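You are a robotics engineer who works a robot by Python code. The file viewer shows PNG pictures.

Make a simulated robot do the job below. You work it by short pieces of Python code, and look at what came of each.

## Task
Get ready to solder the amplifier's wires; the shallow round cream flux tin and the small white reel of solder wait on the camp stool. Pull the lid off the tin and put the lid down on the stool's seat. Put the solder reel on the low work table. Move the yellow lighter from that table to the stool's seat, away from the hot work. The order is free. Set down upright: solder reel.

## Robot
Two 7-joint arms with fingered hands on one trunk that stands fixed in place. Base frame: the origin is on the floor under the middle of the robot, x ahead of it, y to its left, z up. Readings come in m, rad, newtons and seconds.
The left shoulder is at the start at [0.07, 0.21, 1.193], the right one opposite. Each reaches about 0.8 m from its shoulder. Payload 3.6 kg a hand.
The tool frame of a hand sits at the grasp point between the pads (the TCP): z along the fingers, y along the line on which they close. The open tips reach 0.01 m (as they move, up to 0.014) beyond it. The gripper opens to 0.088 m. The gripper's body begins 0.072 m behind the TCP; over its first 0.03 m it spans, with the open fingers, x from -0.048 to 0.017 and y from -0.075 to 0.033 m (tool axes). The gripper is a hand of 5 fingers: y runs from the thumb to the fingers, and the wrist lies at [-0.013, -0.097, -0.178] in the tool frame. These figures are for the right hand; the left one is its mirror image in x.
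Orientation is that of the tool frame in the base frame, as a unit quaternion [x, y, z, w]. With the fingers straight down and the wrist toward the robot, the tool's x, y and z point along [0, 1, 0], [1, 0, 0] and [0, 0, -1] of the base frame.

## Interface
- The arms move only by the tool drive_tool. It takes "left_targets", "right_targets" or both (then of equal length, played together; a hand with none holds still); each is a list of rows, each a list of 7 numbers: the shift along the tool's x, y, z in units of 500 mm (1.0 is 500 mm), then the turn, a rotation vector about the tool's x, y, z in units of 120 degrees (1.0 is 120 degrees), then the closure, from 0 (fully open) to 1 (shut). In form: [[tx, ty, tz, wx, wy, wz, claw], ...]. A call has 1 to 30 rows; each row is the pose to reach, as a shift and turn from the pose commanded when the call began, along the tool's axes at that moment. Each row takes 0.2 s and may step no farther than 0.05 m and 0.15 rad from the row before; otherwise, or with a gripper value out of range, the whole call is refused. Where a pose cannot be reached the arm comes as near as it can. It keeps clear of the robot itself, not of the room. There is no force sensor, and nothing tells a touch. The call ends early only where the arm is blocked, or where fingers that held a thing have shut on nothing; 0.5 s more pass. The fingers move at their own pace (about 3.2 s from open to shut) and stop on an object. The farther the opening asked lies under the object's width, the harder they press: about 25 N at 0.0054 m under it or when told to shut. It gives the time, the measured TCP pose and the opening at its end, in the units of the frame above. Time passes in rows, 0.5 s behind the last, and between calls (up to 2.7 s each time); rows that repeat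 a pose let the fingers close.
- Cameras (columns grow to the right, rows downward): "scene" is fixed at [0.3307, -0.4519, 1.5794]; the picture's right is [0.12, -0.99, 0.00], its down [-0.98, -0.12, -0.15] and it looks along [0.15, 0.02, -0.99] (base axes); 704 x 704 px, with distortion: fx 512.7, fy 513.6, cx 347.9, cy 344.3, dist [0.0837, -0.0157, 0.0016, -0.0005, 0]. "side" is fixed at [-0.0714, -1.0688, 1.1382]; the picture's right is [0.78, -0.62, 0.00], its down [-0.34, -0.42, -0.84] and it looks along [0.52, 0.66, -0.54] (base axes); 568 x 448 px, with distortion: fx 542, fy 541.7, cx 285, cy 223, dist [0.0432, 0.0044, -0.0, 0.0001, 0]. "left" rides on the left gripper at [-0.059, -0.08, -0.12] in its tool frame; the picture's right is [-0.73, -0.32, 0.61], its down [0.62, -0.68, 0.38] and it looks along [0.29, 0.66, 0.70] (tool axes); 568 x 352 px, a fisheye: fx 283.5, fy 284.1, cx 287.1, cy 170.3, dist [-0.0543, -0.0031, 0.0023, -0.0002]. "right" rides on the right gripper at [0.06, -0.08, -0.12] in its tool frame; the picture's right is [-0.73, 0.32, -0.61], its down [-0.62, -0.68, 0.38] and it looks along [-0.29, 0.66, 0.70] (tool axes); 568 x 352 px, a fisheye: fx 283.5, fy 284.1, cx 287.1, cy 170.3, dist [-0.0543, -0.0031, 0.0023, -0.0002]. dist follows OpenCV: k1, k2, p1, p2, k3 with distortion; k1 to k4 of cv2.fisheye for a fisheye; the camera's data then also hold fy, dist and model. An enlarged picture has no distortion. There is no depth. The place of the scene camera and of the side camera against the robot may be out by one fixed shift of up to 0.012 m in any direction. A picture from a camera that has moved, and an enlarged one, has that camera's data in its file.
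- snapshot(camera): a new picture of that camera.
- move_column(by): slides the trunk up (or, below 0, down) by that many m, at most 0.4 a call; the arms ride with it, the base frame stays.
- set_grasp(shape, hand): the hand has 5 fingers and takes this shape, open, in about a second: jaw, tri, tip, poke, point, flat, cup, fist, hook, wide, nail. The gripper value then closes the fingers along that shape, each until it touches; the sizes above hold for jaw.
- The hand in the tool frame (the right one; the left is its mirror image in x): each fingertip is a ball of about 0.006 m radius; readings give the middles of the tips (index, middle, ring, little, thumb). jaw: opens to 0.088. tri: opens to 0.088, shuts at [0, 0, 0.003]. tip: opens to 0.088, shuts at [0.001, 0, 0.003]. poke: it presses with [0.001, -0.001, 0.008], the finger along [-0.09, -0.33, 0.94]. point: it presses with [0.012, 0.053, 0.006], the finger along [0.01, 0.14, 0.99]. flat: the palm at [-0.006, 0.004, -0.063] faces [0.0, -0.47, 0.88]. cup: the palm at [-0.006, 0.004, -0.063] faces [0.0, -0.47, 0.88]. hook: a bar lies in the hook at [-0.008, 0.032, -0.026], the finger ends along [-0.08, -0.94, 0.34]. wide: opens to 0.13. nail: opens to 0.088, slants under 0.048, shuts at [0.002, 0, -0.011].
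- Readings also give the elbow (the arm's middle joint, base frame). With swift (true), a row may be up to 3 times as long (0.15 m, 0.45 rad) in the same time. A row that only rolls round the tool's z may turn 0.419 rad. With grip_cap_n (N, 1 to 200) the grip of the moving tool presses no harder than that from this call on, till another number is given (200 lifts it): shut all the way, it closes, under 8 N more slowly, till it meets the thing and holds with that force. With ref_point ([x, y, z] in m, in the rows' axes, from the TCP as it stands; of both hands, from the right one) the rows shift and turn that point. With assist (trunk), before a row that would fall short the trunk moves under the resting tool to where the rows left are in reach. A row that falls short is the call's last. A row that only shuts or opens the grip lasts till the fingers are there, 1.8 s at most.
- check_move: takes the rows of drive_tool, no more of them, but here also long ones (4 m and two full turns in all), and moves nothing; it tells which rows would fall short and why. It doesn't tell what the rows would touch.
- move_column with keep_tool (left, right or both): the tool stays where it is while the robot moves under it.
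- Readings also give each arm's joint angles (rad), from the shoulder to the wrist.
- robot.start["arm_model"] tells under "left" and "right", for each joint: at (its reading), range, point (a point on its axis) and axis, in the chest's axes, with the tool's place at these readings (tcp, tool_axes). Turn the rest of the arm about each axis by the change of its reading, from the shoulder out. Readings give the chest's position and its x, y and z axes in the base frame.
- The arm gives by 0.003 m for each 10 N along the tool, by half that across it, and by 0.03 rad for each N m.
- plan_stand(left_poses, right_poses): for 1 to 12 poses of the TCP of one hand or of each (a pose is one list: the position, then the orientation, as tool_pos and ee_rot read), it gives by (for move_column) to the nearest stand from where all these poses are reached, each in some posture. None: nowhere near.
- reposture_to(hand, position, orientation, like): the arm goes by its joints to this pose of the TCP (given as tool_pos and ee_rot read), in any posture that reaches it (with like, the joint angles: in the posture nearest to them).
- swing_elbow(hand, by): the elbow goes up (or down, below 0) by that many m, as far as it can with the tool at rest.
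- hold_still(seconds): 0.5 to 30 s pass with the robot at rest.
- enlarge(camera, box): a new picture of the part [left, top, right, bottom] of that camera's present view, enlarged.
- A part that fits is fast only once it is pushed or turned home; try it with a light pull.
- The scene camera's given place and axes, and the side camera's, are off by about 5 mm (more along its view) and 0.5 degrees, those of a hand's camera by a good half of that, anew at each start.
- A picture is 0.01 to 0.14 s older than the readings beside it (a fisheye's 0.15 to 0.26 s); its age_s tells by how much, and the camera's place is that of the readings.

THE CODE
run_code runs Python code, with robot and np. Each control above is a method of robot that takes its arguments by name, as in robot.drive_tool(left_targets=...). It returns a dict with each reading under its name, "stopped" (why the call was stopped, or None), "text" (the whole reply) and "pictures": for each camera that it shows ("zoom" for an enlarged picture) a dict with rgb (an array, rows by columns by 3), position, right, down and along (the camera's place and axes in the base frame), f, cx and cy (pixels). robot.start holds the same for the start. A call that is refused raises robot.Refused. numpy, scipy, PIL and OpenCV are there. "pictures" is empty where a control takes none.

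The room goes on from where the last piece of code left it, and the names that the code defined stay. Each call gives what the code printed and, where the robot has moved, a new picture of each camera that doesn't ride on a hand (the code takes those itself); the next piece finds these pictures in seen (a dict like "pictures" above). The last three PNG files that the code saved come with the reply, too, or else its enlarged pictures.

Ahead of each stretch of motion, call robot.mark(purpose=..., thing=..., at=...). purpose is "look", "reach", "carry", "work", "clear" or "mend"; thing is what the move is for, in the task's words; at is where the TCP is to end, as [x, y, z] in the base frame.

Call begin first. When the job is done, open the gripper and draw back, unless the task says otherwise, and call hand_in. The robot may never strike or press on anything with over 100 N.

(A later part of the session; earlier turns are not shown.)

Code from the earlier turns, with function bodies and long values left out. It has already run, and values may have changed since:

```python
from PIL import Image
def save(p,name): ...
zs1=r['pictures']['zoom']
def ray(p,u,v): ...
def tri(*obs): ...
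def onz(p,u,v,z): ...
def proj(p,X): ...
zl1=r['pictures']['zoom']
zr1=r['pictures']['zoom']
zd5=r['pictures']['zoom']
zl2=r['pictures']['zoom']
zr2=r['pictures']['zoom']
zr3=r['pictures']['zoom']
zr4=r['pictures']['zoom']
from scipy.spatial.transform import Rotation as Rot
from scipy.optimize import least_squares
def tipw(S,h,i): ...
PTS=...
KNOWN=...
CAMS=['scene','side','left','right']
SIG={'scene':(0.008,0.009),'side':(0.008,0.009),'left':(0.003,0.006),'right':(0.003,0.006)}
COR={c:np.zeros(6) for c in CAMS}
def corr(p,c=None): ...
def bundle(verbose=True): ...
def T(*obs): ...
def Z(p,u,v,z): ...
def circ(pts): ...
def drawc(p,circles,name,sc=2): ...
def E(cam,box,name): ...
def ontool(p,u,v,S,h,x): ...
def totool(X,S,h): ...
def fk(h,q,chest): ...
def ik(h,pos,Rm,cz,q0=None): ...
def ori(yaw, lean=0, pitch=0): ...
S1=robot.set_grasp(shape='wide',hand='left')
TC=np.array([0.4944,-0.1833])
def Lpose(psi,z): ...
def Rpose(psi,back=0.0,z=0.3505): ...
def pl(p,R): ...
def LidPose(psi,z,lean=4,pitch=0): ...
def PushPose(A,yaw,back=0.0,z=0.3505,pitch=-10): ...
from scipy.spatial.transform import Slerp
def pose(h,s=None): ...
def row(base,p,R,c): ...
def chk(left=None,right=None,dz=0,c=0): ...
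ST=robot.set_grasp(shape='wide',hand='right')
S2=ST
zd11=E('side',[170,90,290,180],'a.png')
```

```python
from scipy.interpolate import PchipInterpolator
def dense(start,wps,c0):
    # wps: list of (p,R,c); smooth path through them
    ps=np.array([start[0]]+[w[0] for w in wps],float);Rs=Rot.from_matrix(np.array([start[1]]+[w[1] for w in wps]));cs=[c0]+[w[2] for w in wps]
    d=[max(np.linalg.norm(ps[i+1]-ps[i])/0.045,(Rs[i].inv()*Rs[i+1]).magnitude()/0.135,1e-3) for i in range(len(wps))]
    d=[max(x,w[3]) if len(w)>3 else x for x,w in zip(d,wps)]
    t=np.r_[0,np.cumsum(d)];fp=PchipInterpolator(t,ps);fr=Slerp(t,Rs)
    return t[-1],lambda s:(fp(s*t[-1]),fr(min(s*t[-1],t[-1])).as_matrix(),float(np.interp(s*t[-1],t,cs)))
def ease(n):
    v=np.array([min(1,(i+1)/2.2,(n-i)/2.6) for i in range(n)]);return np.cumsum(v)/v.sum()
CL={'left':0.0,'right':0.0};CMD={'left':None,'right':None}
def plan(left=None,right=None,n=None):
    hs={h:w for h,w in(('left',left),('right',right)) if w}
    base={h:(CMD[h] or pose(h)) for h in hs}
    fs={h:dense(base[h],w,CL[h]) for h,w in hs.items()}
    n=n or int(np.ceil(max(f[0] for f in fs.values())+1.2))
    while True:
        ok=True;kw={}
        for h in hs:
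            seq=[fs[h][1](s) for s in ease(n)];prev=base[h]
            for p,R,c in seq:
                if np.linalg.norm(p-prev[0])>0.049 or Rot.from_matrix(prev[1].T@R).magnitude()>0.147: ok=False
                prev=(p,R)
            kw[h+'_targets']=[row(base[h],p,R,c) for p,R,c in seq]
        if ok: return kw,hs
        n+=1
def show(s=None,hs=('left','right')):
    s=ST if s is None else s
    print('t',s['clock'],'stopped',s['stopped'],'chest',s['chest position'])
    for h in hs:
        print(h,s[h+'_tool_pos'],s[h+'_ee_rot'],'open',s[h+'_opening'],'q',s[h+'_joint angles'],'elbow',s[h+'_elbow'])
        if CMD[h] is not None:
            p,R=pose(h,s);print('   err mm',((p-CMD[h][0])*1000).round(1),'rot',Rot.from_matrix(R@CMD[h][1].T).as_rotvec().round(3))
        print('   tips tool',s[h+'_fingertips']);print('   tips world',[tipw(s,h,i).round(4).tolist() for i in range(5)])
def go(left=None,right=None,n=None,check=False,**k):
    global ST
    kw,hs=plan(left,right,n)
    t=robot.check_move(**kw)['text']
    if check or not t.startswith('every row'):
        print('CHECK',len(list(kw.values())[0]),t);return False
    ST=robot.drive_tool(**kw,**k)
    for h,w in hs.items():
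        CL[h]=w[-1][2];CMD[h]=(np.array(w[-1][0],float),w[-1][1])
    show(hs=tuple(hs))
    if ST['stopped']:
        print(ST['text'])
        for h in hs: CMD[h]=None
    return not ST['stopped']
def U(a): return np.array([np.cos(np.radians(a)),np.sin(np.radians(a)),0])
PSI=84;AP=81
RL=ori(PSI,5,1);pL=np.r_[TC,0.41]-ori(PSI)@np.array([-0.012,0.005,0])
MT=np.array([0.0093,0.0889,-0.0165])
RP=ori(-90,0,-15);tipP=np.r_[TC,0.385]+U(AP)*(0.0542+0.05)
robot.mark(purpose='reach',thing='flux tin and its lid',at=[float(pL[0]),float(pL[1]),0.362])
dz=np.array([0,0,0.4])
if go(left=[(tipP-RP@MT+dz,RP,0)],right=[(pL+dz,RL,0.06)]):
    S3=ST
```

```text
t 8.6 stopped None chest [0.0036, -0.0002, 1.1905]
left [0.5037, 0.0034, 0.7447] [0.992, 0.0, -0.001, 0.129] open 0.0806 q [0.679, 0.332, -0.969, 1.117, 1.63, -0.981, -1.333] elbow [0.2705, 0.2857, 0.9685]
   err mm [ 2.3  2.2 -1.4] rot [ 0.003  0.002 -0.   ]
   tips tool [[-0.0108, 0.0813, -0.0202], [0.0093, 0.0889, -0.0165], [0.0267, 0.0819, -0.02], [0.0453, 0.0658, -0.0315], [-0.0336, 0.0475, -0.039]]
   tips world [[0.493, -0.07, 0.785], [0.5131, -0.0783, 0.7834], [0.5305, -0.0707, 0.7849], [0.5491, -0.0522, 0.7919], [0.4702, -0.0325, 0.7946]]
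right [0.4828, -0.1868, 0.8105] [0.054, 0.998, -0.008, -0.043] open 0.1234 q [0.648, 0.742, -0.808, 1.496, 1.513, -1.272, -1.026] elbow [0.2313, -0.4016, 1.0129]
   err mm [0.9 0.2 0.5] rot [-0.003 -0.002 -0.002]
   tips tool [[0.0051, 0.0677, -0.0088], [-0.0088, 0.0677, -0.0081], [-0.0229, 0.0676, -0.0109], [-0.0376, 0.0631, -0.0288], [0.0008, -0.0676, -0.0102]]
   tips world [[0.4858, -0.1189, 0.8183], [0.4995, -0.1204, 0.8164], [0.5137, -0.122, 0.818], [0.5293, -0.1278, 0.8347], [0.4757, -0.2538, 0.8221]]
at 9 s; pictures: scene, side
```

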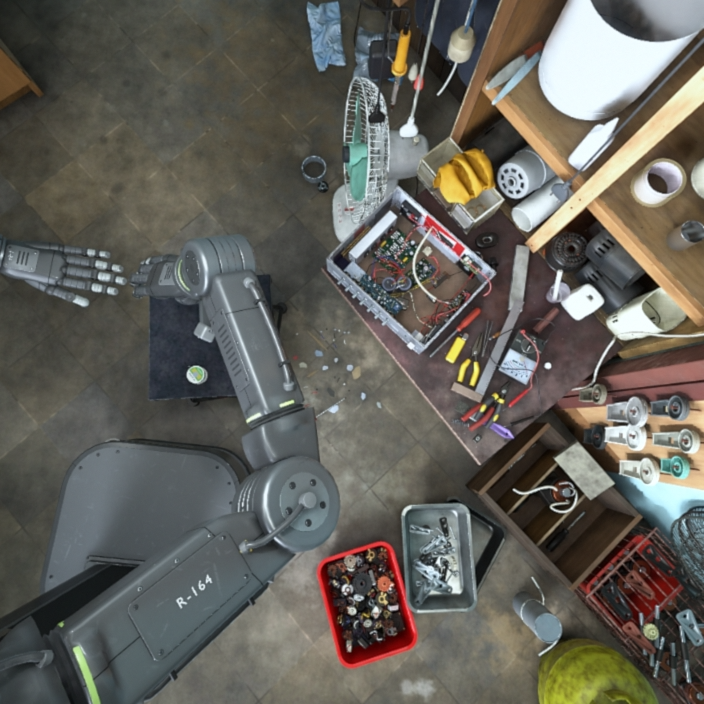

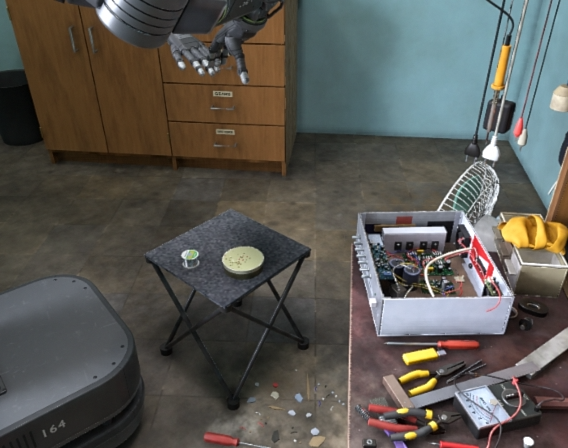

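```python
def fish_uv(p,X):
    d=np.array(X)-p['position'];x,y,z=d@p['right'],d@p['down'],d@p['along'];r=np.hypot(x,y);th=np.arctan2(r,z);k=p['dist']
    td=th*(1+k[0]*th**2+k[1]*th**4+k[2]*th**6+k[3]*th**8);return np.array([p['cx']+p['f']*td*x/r,p['cy']+p['fy']*td*y/r])
def look(cam,X,rad,name=None):
    p=robot.snapshot(camera=cam)['pictures'][cam];H,W=p['rgb'].shape[:2]
    uv=fish_uv(p,X) if cam in('left','right') else proj(p,X)
    s=rad*p['f']/np.linalg.norm(np.array(X)-p['position']);sv=s*H/W if cam=='side' else s
    box=[int(max(0,uv[0]-s)),int(max(0,uv[1]-sv)),int(min(W,uv[0]+s)),int(min(H,uv[1]+sv))]
    z=robot.enlarge(camera=cam,box=box)['pictures']['zoom'];z['cam']=cam
    if name: save(z,name)
    return z
def sheet(ps,name):
    H=max(p['rgb'].shape[0] for p in ps)
    Image.fromarray(np.hstack([np.pad(p['rgb'],((0,H-p['rgb'].shape[0]),(0,0),(0,0))) for p in ps])).save(name)
zl6=look('left',[0.46,-0.15,0.368],0.1);zr6=look('right',[0.46,-0.15,0.368],0.1);sheet([zl6,zr6],'a.png')
ST=robot.move_column(by=-0.4)
for h in CMD: CMD[h]=(CMD[h][0]-dz,CMD[h][1])
show();S4=ST
```

```text
t 14.3 stopped None chest [0.0031, -0.0006, 0.7926]
left [0.5022, 0.0036, 0.3475] [0.992, 0.0, -0.002, 0.129] open 0.0806 q [0.681, 0.332, -0.97, 1.114, 1.634, -0.981, -1.337] elbow [0.2704, 0.2848, 0.5726]
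   err mm [0.8 2.4 1.4] rot [ 0.003  0.004 -0.001]
   tips tool [[-0.0108, 0.0813, -0.0202], [0.0093, 0.0889, -0.0165], [0.0267, 0.0819, -0.02], [0.0453, 0.0658, -0.0315], [-0.0336, 0.0475, -0.039]]
   tips world [[0.4915, -0.0698, 0.3879], [0.5116, -0.0781, 0.3862], [0.529, -0.0705, 0.3877], [0.5477, -0.052, 0.3946], [0.4688, -0.0323, 0.3975]]
right [0.4814, -0.1874, 0.4111] [0.054, 0.998, -0.009, -0.043] open 0.1234 q [0.646, 0.742, -0.808, 1.497, 1.511, -1.271, -1.026] elbow [0.2324, -0.4013, 0.6132]
   err mm [-0.5 -0.4  1.1] rot [-0.005 -0.002 -0.002]
   tips tool [[0.0051, 0.0677, -0.0088], [-0.0088, 0.0677, -0.0081], [-0.0229, 0.0676, -0.0109], [-0.0376, 0.0631, -0.0288], [0.0008, -0.0676, -0.0102]]
   tips world [[0.4844, -0.1194, 0.4188], [0.4981, -0.121, 0.4169], [0.5123, -0.1225, 0.4185], [0.5279, -0.1284, 0.4352], [0.4743, -0.2544, 0.4229]]
at 14 s; pictures: scene, side, a.png
```

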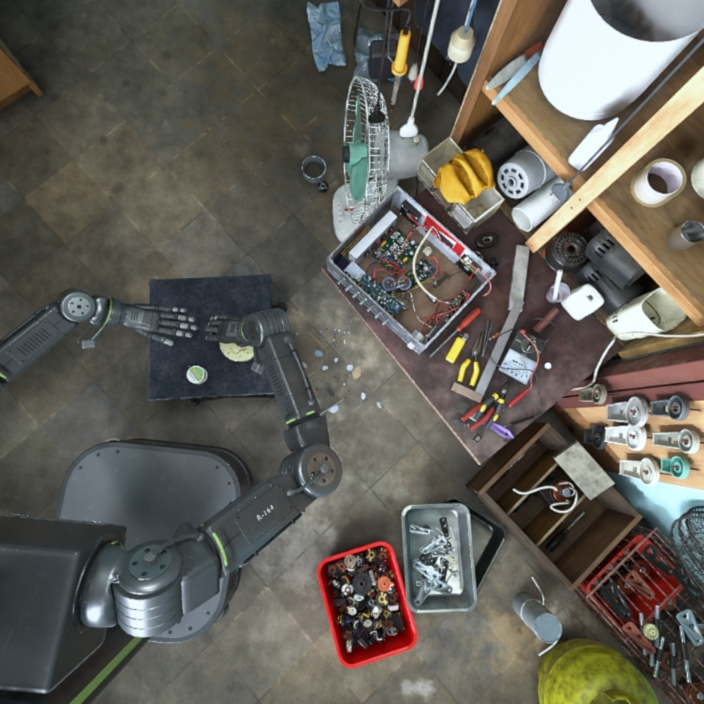

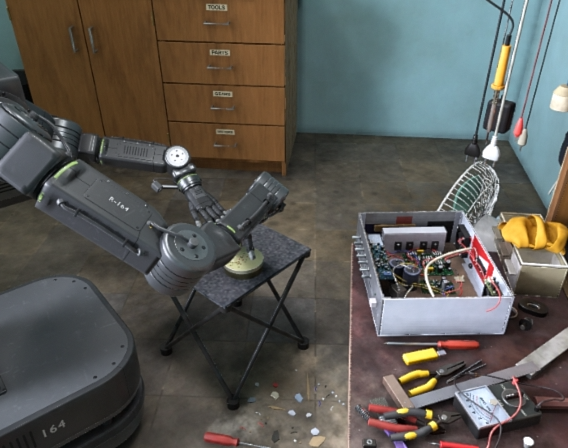

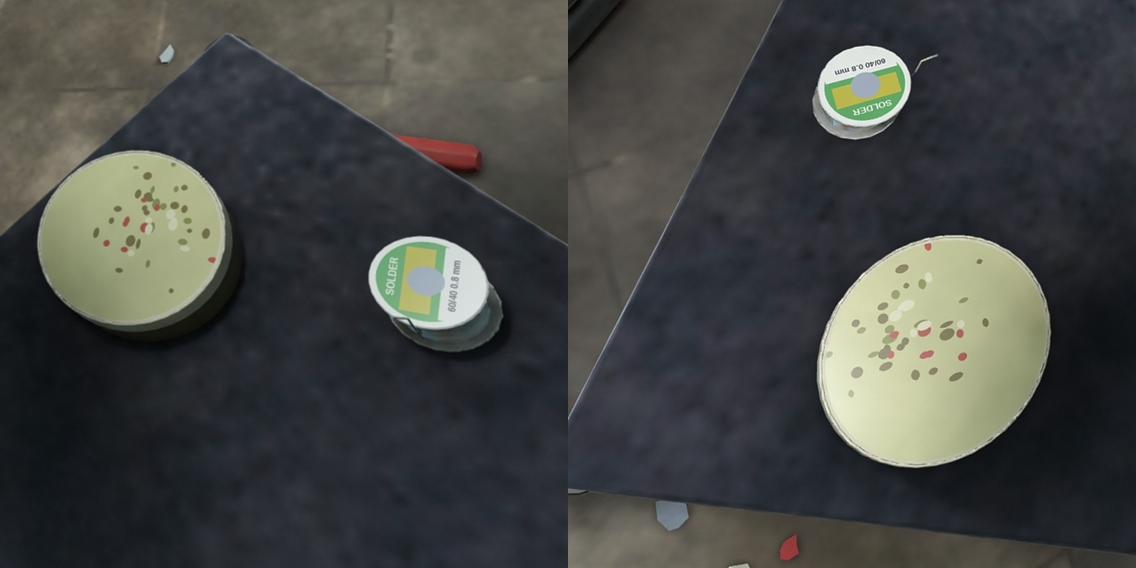

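```python
zl7=look('left',[0.47,-0.15,0.36],0.09);zr7=look('right',[0.48,-0.16,0.36],0.09);save(zl7,'a.png');save(zr7,'b.png')
zd12=look('side',[0.49,-0.16,0.385],0.11,'c.png')
```

```text
at 14 s; pictures: a.png, b.png, c.png
```

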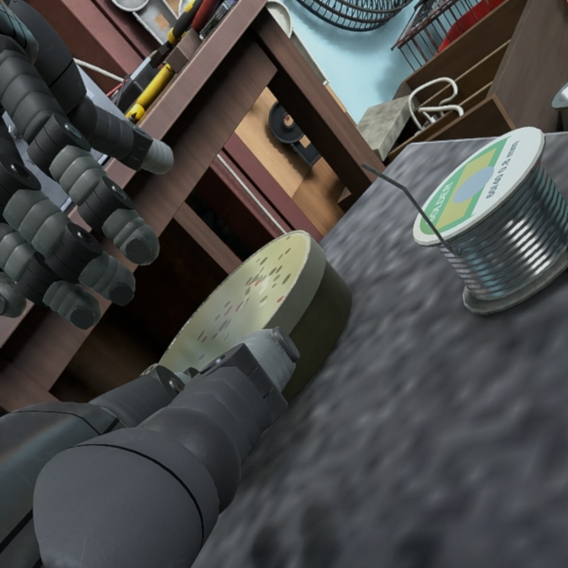

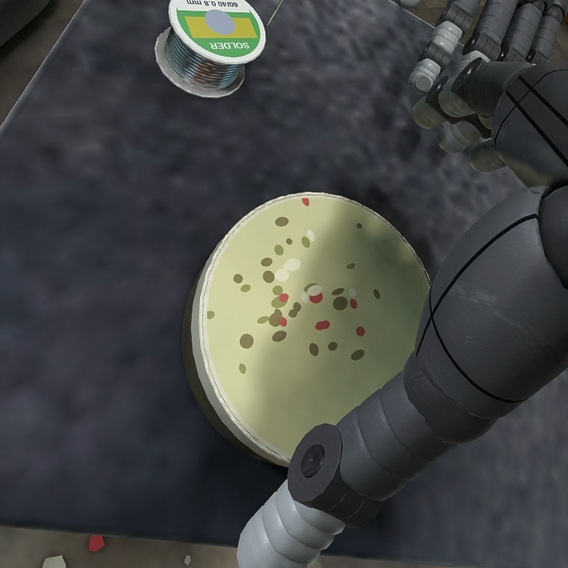

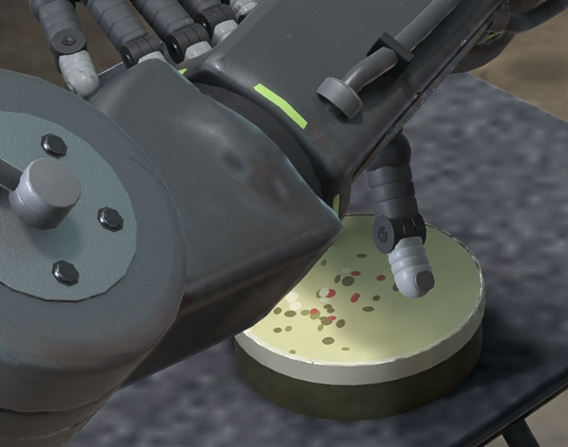

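```python
for p,g in [(zl1,'l0'),(zl2,'l0'),(zr1,'r0'),(zr2,'r0'),(zr3,'r0'),(zr4,'r0'),(zl6,'l1'),(zr6,'r1'),(zl7,'l2'),(zr7,'r2')]: p['grp']=g
PTS['reel']+=[(zl6,426,281),(zr6,865-568,85),(zl7,468,187.5),(zr7,219,22.5)]
PTS['tinA']+=[(zl6,212,260),(zr6,928-568,246.5),(zr7,305.5,201.5)]
PTS['tinB']+=[(zl6,106.5,243),(zr6,962.5-568,356.5),(zr7,360.5,331),(zd12,355.5,297.5)]
PTS['tinC']+=[(zl6,147.5,175.5),(zr6,857-568,372),(zr7,246.5,341),(zd12,328,341)]
PTS['wire']+=[(zr6,937.5-568,55),(zl7,363,165)]
PTS['f_red']+=[(zr6,789-568,548),(zr7,96.5,542)]
PTS['rthumb2']=[(zl7,157,157),(zd12,414,279)];KNOWN['rthumb2']=(tipw(S4,'right',4),0.0015)
PTS['rindex2']=[(zl7,135,242)];KNOWN['rindex2']=(tipw(S4,'right',0),0.0015)
PTS['lindex2']=[(zr7,423,78)];KNOWN['lindex2']=(tipw(S4,'left',0),0.0015)
GC={}
def bundle(verbose=True,only=None):
    names=list(PTS);G=sorted({p['grp'] for n in names for p,_,_ in PTS[n] if 'grp' in p});o=24+6*len(G)
    x0=np.concatenate([COR[c] for c in CAMS]+[np.zeros(6*len(G))]+[KNOWN[n][0] if n in KNOWN else tri(*PTS[n])[0] for n in names])
    def res(x,show=False):
        out=[]
        for i,c in enumerate(CAMS): out+=list(x[6*i:6*i+3]/SIG[c][0])+list(x[6*i+3:6*i+6]/SIG[c][1])
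        for i in range(len(G)): out+=list(x[24+6*i:27+6*i]/0.0006)+list(x[27+6*i:30+6*i]/0.002)
        cache={}
        for j,n in enumerate(names):
            X=x[o+3*j:o+3+3*j];es=[]
            for p,u,v in PTS[n]:
                if id(p) not in cache:
                    i=CAMS.index(p['cam']);c=x[6*i:6*i+6]
                    if 'grp' in p: k=G.index(p['grp']);c=c+x[24+6*k:30+6*k]
                    cache[id(p)]=corr(p,c)
                e=proj(cache[id(p)],X)-[u,v];es.append(e.round(1).tolist());out+=list(e/np.hypot(0.7,p['f']*0.0002))
            if n in KNOWN: out+=list((X-KNOWN[n][0])/KNOWN[n][1])
            if n.startswith('f_'): out.append((X[2]-0.002)/0.002)
            if show and (only is None or n in only): print(n,X.round(4),es,(X-KNOWN[n][0]).round(4) if n in KNOWN else '')
        return np.array(out)
    s=least_squares(res,x0,x_scale=0.01)
    for i,c in enumerate(CAMS): COR[c]=s.x[6*i:6*i+6]
    for k,g in enumerate(G): GC[g]=s.x[24+6*k:30+6*k]
    if verbose:
        res(s.x,True);print({c:COR[c].round(4) for c in CAMS},s.cost)
        C=np.linalg.inv(s.jac.T@s.jac);sd=np.sqrt(np.diag(C));print('sd',{n:sd[o+3*j:o+3+3*j].round(4).tolist() for j,n in enumerate(names) if n in('reel','pl1')})
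    return {n:s.x[o+3*j:o+3+3*j] for j,n in enumerate(names)}
P=bundle()
zt=np.mean([P[k][2] for k in('tinA','tinB','tinC')])
c1,r1=circ([Z(zs1,*uv,zt) for uv in [(346.5,357),(438,266),(528,355),(437,446)]]);print(c1,r1,zt)
drawc(zl7,[(c1,r1,zt,'red'),(c1,r1,zt-0.009,'blue'),(c1,r1-0.0012,zt-0.026,'cyan')],'a.png')
drawc(zr7,[(c1,r1,zt,'red'),(c1,r1,zt-0.009,'blue'),(c1,r1-0.0012,zt-0.026,'cyan')],'b.png')
drawc(zd5,[(c1,r1,zt,'red'),(c1,r1,zt-0.009,'blue'),(c1,r1-0.0012,zt-0.026,'cyan')],'c.png')
```

```text
reel [ 0.4032 -0.0936  0.3694] [[-0.5, -0.3], [-1.0, 2.5], [-0.2, -0.5], [1.0, -1.2], [-1.1, -0.4], [0.5, 0.4], [1.9, -0.7], [1.1, -0.5]] 
tinA [ 0.4677 -0.1488  0.3682] [[0.6, -0.1], [-2.4, 1.8], [-0.1, -0.2], [-0.5, -0.6], [-0.6, -0.4], [0.2, 0.1], [0.8, 0.3]] 
tinB [ 0.5053 -0.1856  0.3667] [[-0.4, 1.9], [-5.7, 6.3], [0.8, 1.7], [-1.7, 1.5], [2.3, 1.0], [-1.5, -1.4], [-2.7, -0.7], [20.8, -15.2]] 
tinC [ 0.4677 -0.2066  0.3683] [[-0.2, 0.2], [-2.7, 1.0], [0.1, -0.4], [0.1, -0.1], [-0.4, 0.1], [0.3, 0.5], [1.1, 0.9], [-2.1, 0.5]] 
wire [ 0.4241 -0.0747  0.3988] [[0.3, -0.1], [-3.7, 3.4], [-0.2, -0.1], [-0.3, 0.3], [-0.2, -0.6], [-1.7, 0.4]] 
f_red [ 0.5134 -0.2814  0.0021] [[0.1, 0.4], [-0.8, 0.2], [-0.5, -0.4], [0.4, 0.8], [0.2, 0.2]] 
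f_w1 [ 0.5829 -0.3932  0.0016] [[0.3, -0.2], [-0.8, 0.1], [0.4, -0.0], [-0.2, -0.1]] 
f_w2 [ 0.6155 -0.4071  0.0016] [[0.4, 0.3], [-0.7, 0.1], [0.4, -0.0], [-0.5, -0.2]] 
f_w3 [ 0.4499 -0.4427  0.0013] [[-0.3, -0.2], [0.2, -0.1], [-0.1, 0.2], [0.3, -0.1]] 
f_w4 [ 0.5032 -0.454   0.0025] [[-0.0, -0.4], [-0.5, 0.2], [0.3, 0.3], [-0.1, 0.0]] 
f_w5 [ 0.422  -0.5058  0.0008] [[-0.6, -0.4], [0.3, 0.1], [0.4, 0.1]] 
nut [ 0.3343 -0.7527  0.4377] [[-0.6, 0.7], [0.6, -0.1], [-0.1, 0.0]] 
pl2 [ 0.4429 -0.7985  0.4529] [[-0.6, -0.0], [0.3, -0.0], [0.1, 0.4]] 
pl1 [ 0.5249 -0.7326  0.4384] [[0.1, -0.1], [-0.1, 0.0]] 
probe [ 0.4021 -0.8045  0.4344] [[-0.6, 0.5], [0.5, -0.1]] 
sq [ 0.4506 -0.6907  0.4439] [[0.4, -0.4], [-0.4, 0.1]] 
sdtip [ 0.498  -0.6281  0.4356] [[1.2, -1.2], [-1.6, 0.2]] 
led [ 0.5331 -0.5669  0.4894] [[0.2, -1.2], [-1.2, 0.5], [0.6, 0.3]] 
hole [ 0.3524 -0.8161  0.4349] [[0.1, 0.6], [0.0, -0.5]] 
rthumb [ 0.2747 -0.4128  0.7811] [[-0.1, -0.0]] [ 0.0021 -0.0015 -0.0008]
lthumb [ 0.2904 -0.0604  0.7774] [[-0.0, -0.0]] [-0.0014 -0.0016 -0.0007]
lindex [ 0.392  -0.0643  0.7766] [[-0.0, 0.0]] [ 0.0015 -0.0005 -0.0001]
rindex [ 0.3728 -0.4071  0.7801] [[-0.0, -0.0]] [ 0.0001 -0.0002 -0.0003]
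rthumb2 [ 0.475  -0.2567  0.4229] [[-0.1, 0.2], [-0.5, -0.1]] [ 0.0007 -0.0023  0.    ]
rindex2 [ 0.4843 -0.1196  0.4199] [[0.1, 0.1]] [-0.     -0.0001  0.0012]
lindex2 [ 0.4914 -0.0693  0.3885] [[-0.0, 0.1]] [-0.0001  0.0006  0.0007]
{'scene': array([ 0.0029,  0.0006, -0.0129,  0.0003,  0.0089,  0.0003]), 'side': array([ 0.0012,  0.0017, -0.0004,  0.002 , -0.0057, -0.0012]), 'left': array([-0.    , -0.001 ,  0.0003, -0.0005,  0.0023, -0.0082]), 'right': array([-0.0004,  0.0001,  0.0034, -0.001 ,  0.0003,  0.0032])} 470.9714182721952
sd {'reel': [0.0006, 0.0006, 0.0008], 'pl1': [0.0016, 0.0013, 0.0014]}
[ 0.4952 -0.185 ] 0.0496 0.36776134244863146
at 14 s; pictures: a.png, b.png, c.png
```

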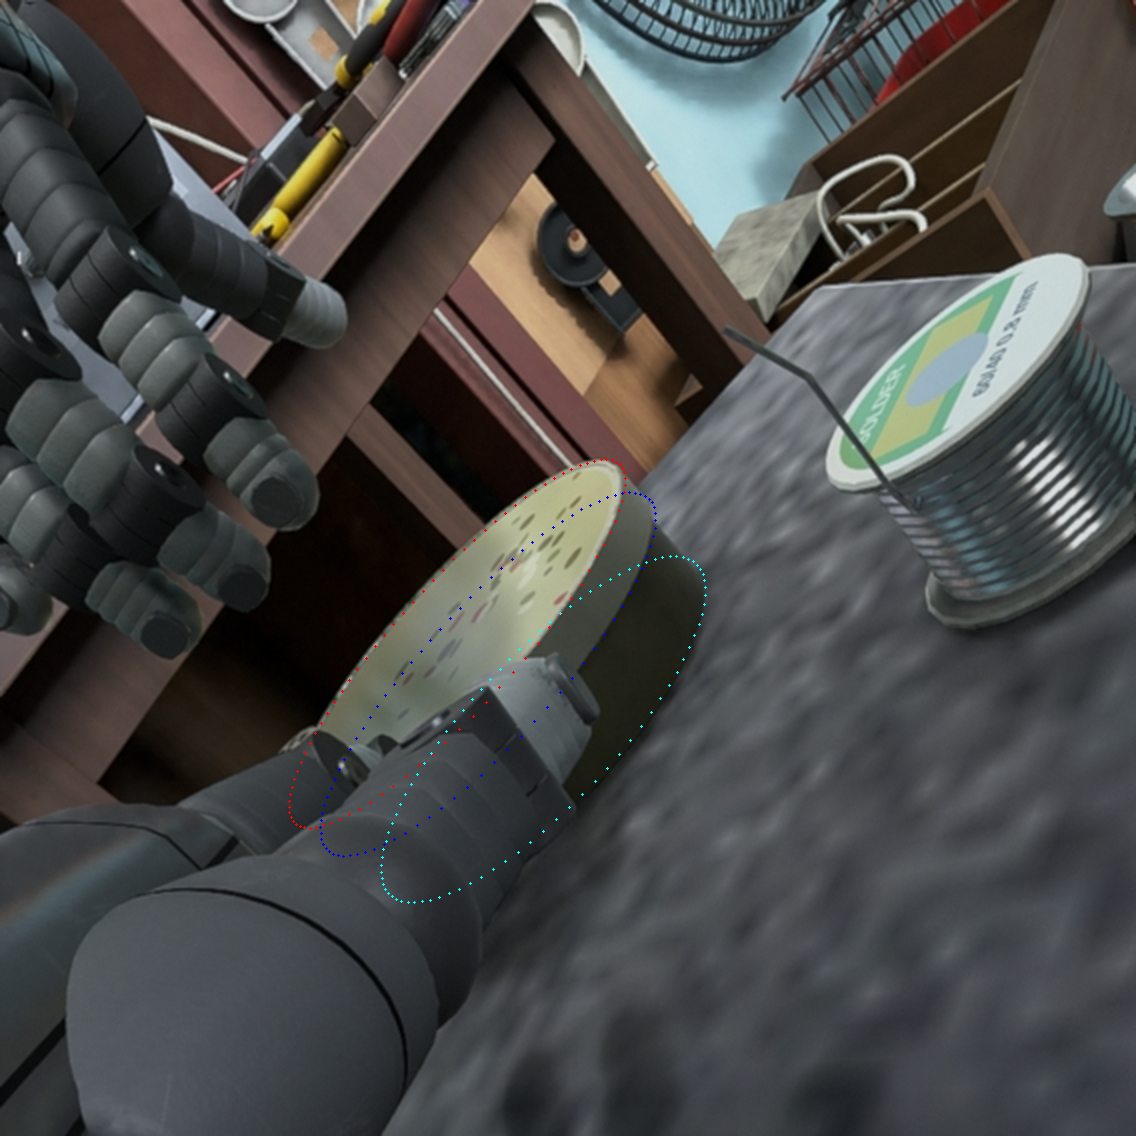

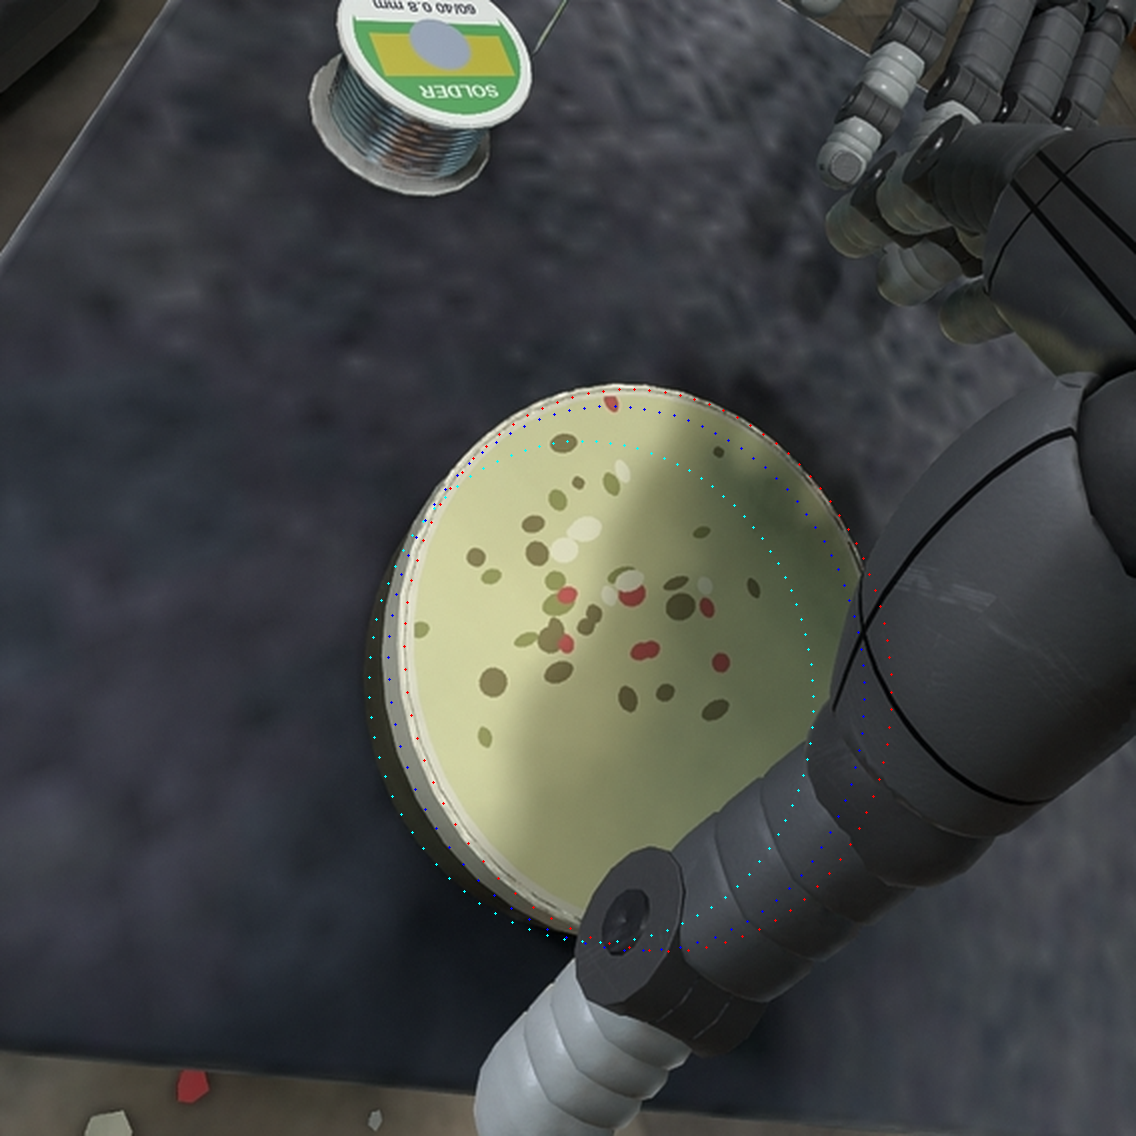

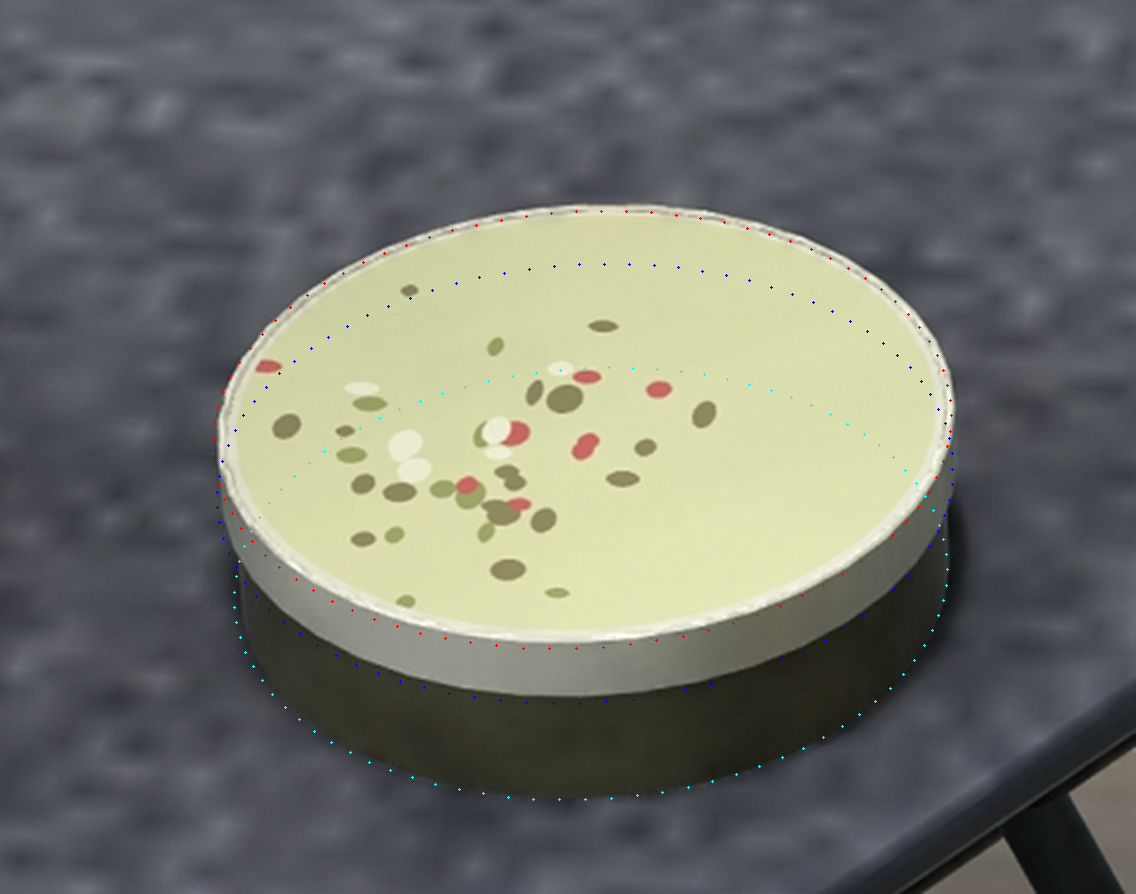

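```python
PTS['tinB'][-1]=(zd12,381,278)
P=bundle(only=['reel','tinA','tinB','tinC','pl1','sdtip','rthumb2','rindex2','lindex2','rthumb'])
zt=np.mean([P[k][2] for k in('tinA','tinB','tinC')])
c1,r1=circ([Z(zs1,*uv,zt) for uv in [(346.5,357),(438,266),(528,355),(437,446)]]);print(c1,r1,zt)
for n,uv,x in [('iPIP',(68,128),0.011),('iDIP',(116,190),0.011),('mPIP',(15,171),-0.003),('mDIP',(82,234),-0.003)]: print(n,ontool(zl7,*uv,S4,'right',x))
for n,uv,x in [('tIP',(111,286),-0.0065),('tMCP',(143,197),0.001),('mPIP',(448,139),-0.014),('mDIP',(478,184),-0.014),('iDIP',(403,194),0)]: print(n,ontool(zd11,*uv,S2,'right',x))
```

```text
reel [ 0.403  -0.0932  0.3683] [[-0.8, 0.2], [0.7, 0.6], [0.0, -0.2], [0.8, -0.8], [-0.5, -0.3], [0.6, 0.3], [1.6, -0.7], [0.6, 0.2]] 
tinA [ 0.4675 -0.1486  0.3676] [[0.6, -0.1], [0.6, -0.0], [-0.1, 0.1], [-0.6, -0.4], [0.1, -0.2], [-0.0, -0.1], [-0.0, 0.1]] 
tinB [ 0.5058 -0.1858  0.3678] [[0.2, -0.0], [1.0, -0.4], [-0.1, -0.3], [-0.1, 0.2], [0.2, 0.2], [-0.3, -0.4], [-0.2, -0.1], [-0.0, -0.3]] 
tinC [ 0.4674 -0.2064  0.368 ] [[0.1, 0.3], [0.4, -0.2], [-0.1, -0.1], [-0.2, -0.0], [0.1, 0.3], [-0.2, 0.0], [-0.1, 0.0], [0.1, -0.3]] 
pl1 [ 0.5231 -0.7299  0.4409] [[-0.2, 0.2], [0.2, -0.0]] 
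sdtip [ 0.4966 -0.626   0.4375] [[0.9, -0.8], [-1.1, 0.2]] 
rthumb [ 0.2739 -0.4125  0.781 ] [[-0.0, -0.0]] [ 0.0013 -0.0012 -0.0009]
rthumb2 [ 0.4743 -0.2556  0.4221] [[0.2, 0.0], [0.0, -0.4]] [-0.     -0.0012 -0.0007]
rindex2 [ 0.4842 -0.1195  0.4192] [[0.0, 0.0]] [-0.0002 -0.0001  0.0005]
lindex2 [ 0.4912 -0.0693  0.3885] [[-0.0, 0.1]] [-0.0003  0.0006  0.0006]
{'scene': array([ 0.0009,  0.0012, -0.0089,  0.0002,  0.0097,  0.0015]), 'side': array([-0.0005, -0.0023,  0.0062, -0.002 , -0.0059, -0.003 ]), 'left': array([ 0.0002, -0.0004, -0.0009,  0.0007,  0.0019, -0.0057]), 'right': array([-0.0001,  0.0004,  0.0036, -0.0002, -0.0008,  0.0031])} 29.871197529783917
sd {'reel': [0.0006, 0.0006, 0.0008], 'pl1': [0.0016, 0.0013, 0.0014]}
[ 0.4948 -0.1848] 0.0495 0.36779349310658116
iPIP [ 0.011   0.0424 -0.0413]
iDIP [ 0.011   0.0604 -0.0217]
mPIP [-0.003   0.0639 -0.0457]
mDIP [-0.003   0.0703 -0.0227]
tIP [-0.0065 -0.0529 -0.0203]
tMCP [ 0.001  -0.0352 -0.0422]
mPIP [-0.014   0.0694 -0.0402]
mDIP [-0.014   0.0813 -0.0216]
iDIP [ 0.      0.0608 -0.0187]
at 14 s; pictures: none, as the robot has not moved
```

```python
TC=np.array([0.4948,-0.1848]);ZS=0.3418
CMD={'left':None,'right':None}
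RL=ori(PSI,6,2);pL=np.r_[TC,0.3627]-ori(PSI)@np.array([-0.012,0.005,0])
tipP=np.r_[TC,0.351]+U(AP)*(0.0542+0.025)
robot.mark(purpose='reach',thing='lid of the flux tin',at=pL.tolist())
go(left=[(tipP-RP@MT,RP,0)],right=[(pL,RL,0.07)],n=7)
def views(X=(0.49,-0.165,0.36)):
    a=look('left',[0.49,-0.14,0.36],0.05,'a.png');b=look('right',[0.49,-0.185,0.36],0.085,'b.png');c=look('side',X,0.1,'c.png');return a,b,c
v1=views();S5=ST
```

```text
t 16.1 stopped None chest [0.0027, -0.001, 0.7921]
left [0.4974, -0.0233, 0.3119] [0.991, 0.0, 0.001, 0.131] open 0.0806 q [0.663, 0.216, -0.972, 0.949, 1.634, -0.937, -1.443] elbow [0.273, 0.2532, 0.5653]
   err mm [-0.5  1.7 -0.2] rot [-0.001 -0.002  0.   ]
   tips tool [[-0.0108, 0.0813, -0.0202], [0.0093, 0.0889, -0.0165], [0.0267, 0.0819, -0.02], [0.0453, 0.0658, -0.0315], [-0.0336, 0.0475, -0.039]]
   tips world [[0.4865, -0.0966, 0.3525], [0.5066, -0.1049, 0.351], [0.524, -0.0972, 0.3525], [0.5426, -0.0786, 0.3595], [0.4637, -0.059, 0.3618]]
right [0.4839, -0.1907, 0.3631] [0.05, 0.997, -0.014, -0.053] open 0.1226 q [0.663, 0.691, -0.902, 1.332, 1.541, -1.203, -1.141] elbow [0.2407, -0.388, 0.6088]
   err mm [ 1.6 -2.2  0.4] rot [ 0.002 -0.     0.006]
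   tips tool [[0.0048, 0.0659, -0.0084], [-0.0091, 0.0665, -0.0071], [-0.0229, 0.0676, -0.0109], [-0.0376, 0.0631, -0.0288], [-0.0004, -0.0672, -0.0093]]
   tips world [[0.4865, -0.1245, 0.3698], [0.5002, -0.1253, 0.367], [0.5144, -0.1255, 0.3693], [0.5304, -0.1311, 0.3857], [0.4787, -0.2574, 0.3745]]
at 16 s; pictures: scene, side, a.png, b.png, c.png
```

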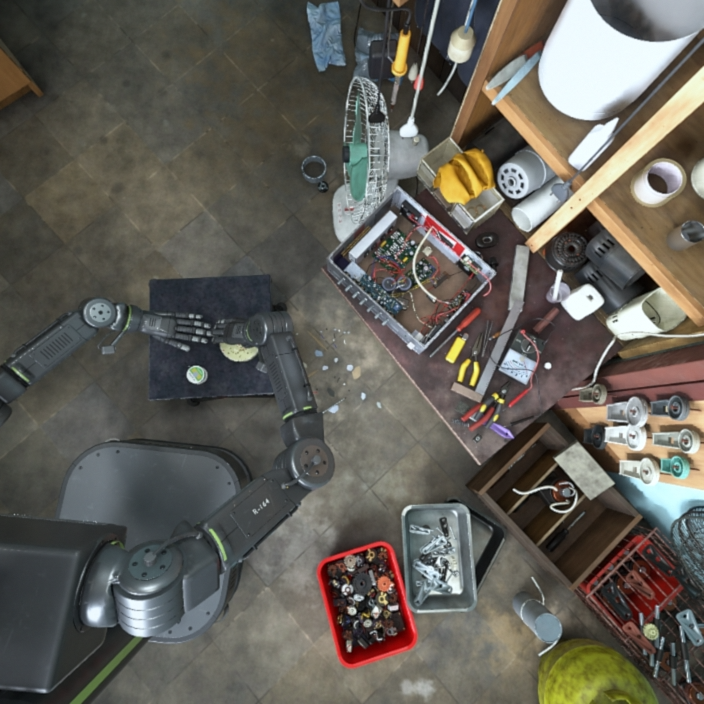

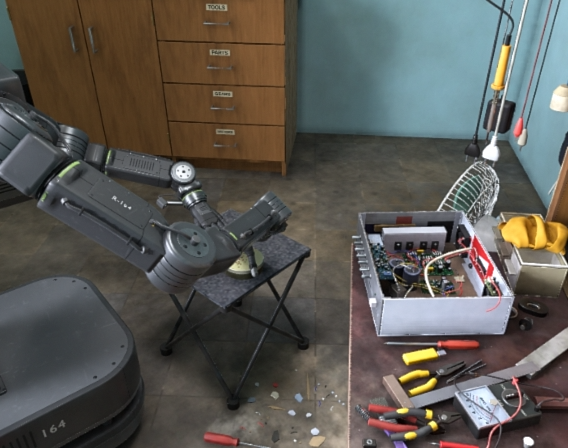

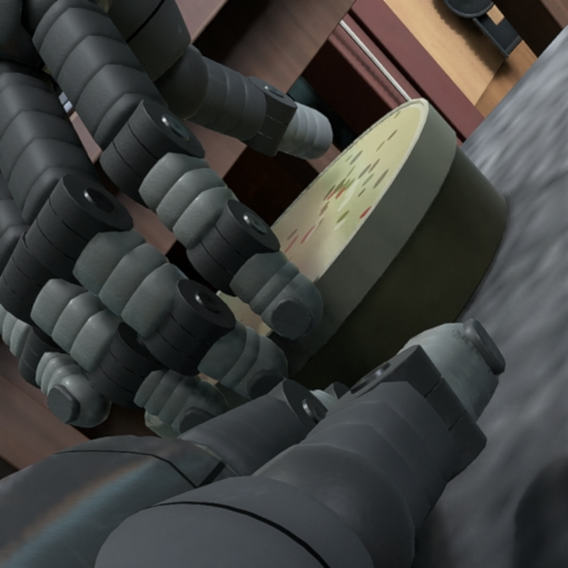

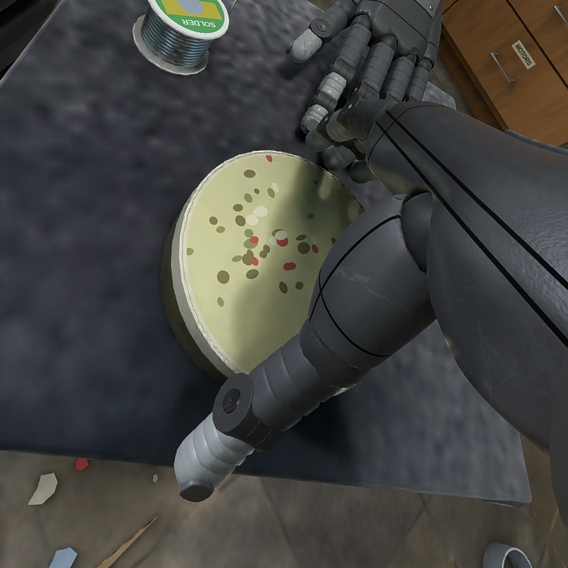

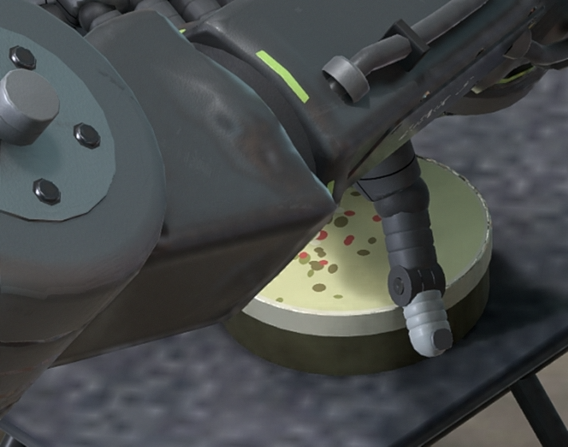

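```python
robot.mark(purpose='reach',thing='lid of the flux tin',at=pL.tolist())
pL=pL+[0,0.001,-0.0008]
def grip(h,c,p=None,R=None,extra=0,**k):
    global ST
    base=CMD[h] or pose(h);p=base[0] if p is None else p;R=base[1] if R is None else R
    rows=[row(base,p,R,c)]*((1 if p is base[0] else 2)+extra)
    ST=robot.drive_tool(**{h+'_targets':rows},**k);CL[h]=c;CMD[h]=(np.array(p),R);show(hs=(h,))
grip('right',0.40,p=pL)
v2=views();S6=ST
```

```text
t 17.1 stopped None chest [0.0025, -0.0009, 0.7922]
right [0.4845, -0.1887, 0.3615] [0.051, 0.997, -0.011, -0.052] open 0.0931 q [0.661, 0.688, -0.902, 1.33, 1.539, -1.199, -1.141] elbow [0.2381, -0.3862, 0.6057]
   err mm [ 2.2 -1.2 -0.4] rot [ 0.007 -0.003  0.004]
   tips tool [[0.0051, 0.0503, 0.002], [-0.0099, 0.0517, 0.0021], [-0.0233, 0.0504, -0.0001], [-0.0354, 0.0464, -0.0148], [0.0004, -0.0565, -0.0009]]
   tips world [[0.4843, -0.1382, 0.3587], [0.4993, -0.1383, 0.357], [0.5126, -0.141, 0.3578], [0.5257, -0.1459, 0.3713], [0.4785, -0.2448, 0.364]]
at 17 s; pictures: scene, side, a.png, b.png, c.png
```

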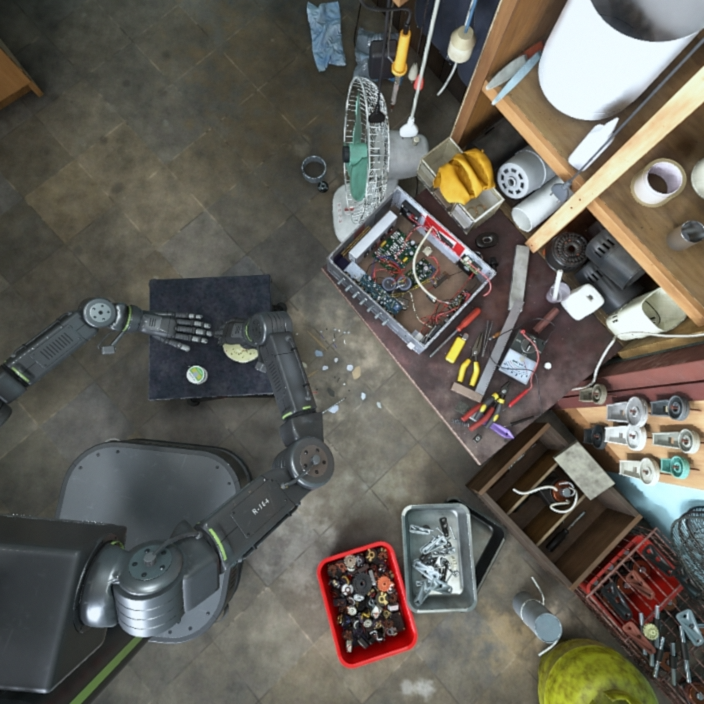

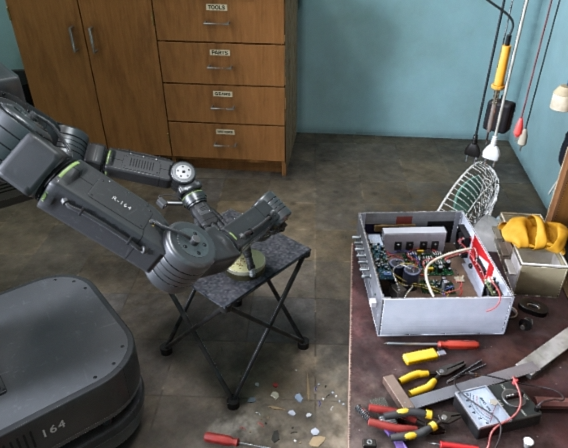

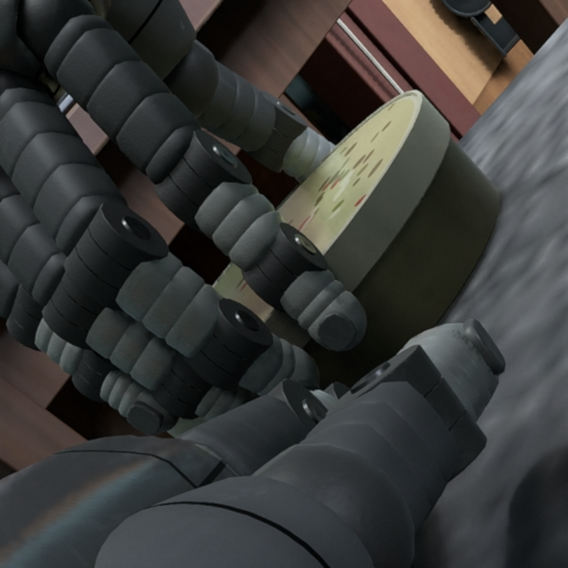

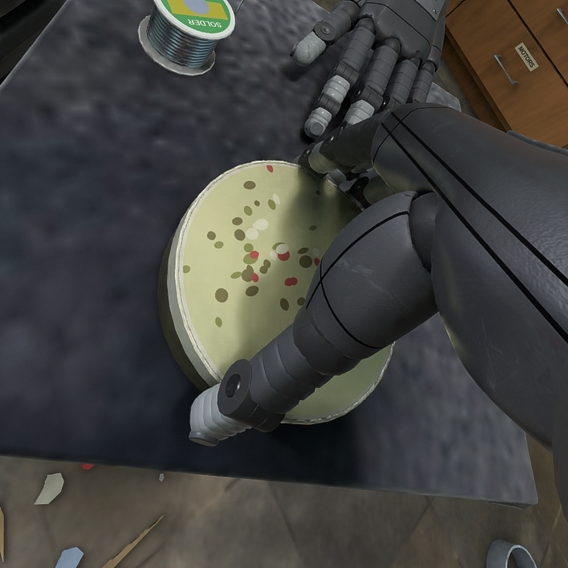

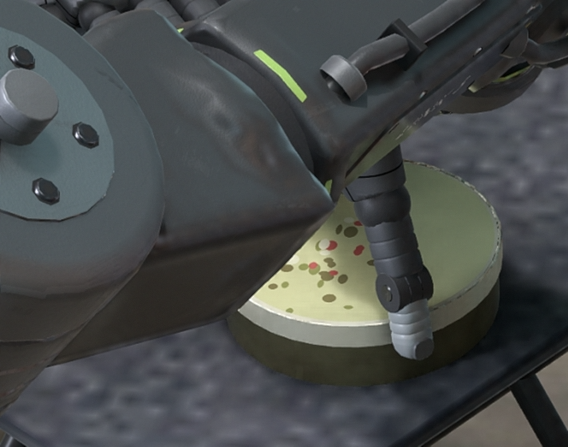

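```python
robot.mark(purpose='work',thing='lid of the flux tin',at=(pL+[0,0,0.006]).tolist())
tipP=np.array([0.5066,-0.122,0.351])
go(left=[(tipP-RP@MT,RP,0)],right=[(pL+[0,0,0.006],RL,0.40)],n=3)
v3=views();S7=ST
```

```text
t 18.4 stopped None chest [0.0026, -0.001, 0.7922]
left [0.4971, -0.0395, 0.3109] [0.991, 0.0, 0.001, 0.131] open 0.0806 q [0.674, 0.175, -0.977, 0.916, 1.62, -0.923, -1.436] elbow [0.2736, 0.2426, 0.5603]
   err mm [-0.2  0.9 -1.2] rot [-0.001 -0.002  0.   ]
   tips tool [[-0.0108, 0.0813, -0.0202], [0.0093, 0.0889, -0.0165], [0.0267, 0.0819, -0.02], [0.0453, 0.0658, -0.0315], [-0.0336, 0.0475, -0.039]]
   tips world [[0.4862, -0.1128, 0.3515], [0.5063, -0.1211, 0.35], [0.5237, -0.1134, 0.3515], [0.5423, -0.0948, 0.3585], [0.4634, -0.0752, 0.3608]]
right [0.4818, -0.1879, 0.3692] [0.051, 0.997, -0.014, -0.053] open 0.0886 q [0.665, 0.7, -0.902, 1.36, 1.536, -1.208, -1.115] elbow [0.2387, -0.3889, 0.6086]
   err mm [-0.5 -0.4  1.3] rot [ 0.002 -0.     0.004]
   tips tool [[0.0049, 0.0487, 0.0022], [-0.0102, 0.0499, 0.0036], [-0.0227, 0.049, -0.0001], [-0.036, 0.0422, -0.0145], [0.0006, -0.0521, 0.0003]]
   tips world [[0.4816, -0.139, 0.3659], [0.4965, -0.1394, 0.3629], [0.5092, -0.1415, 0.3653], [0.5232, -0.1493, 0.3785], [0.476, -0.2397, 0.3707]]
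at 18 s; pictures: scene, side, a.png, b.png, c.png
```

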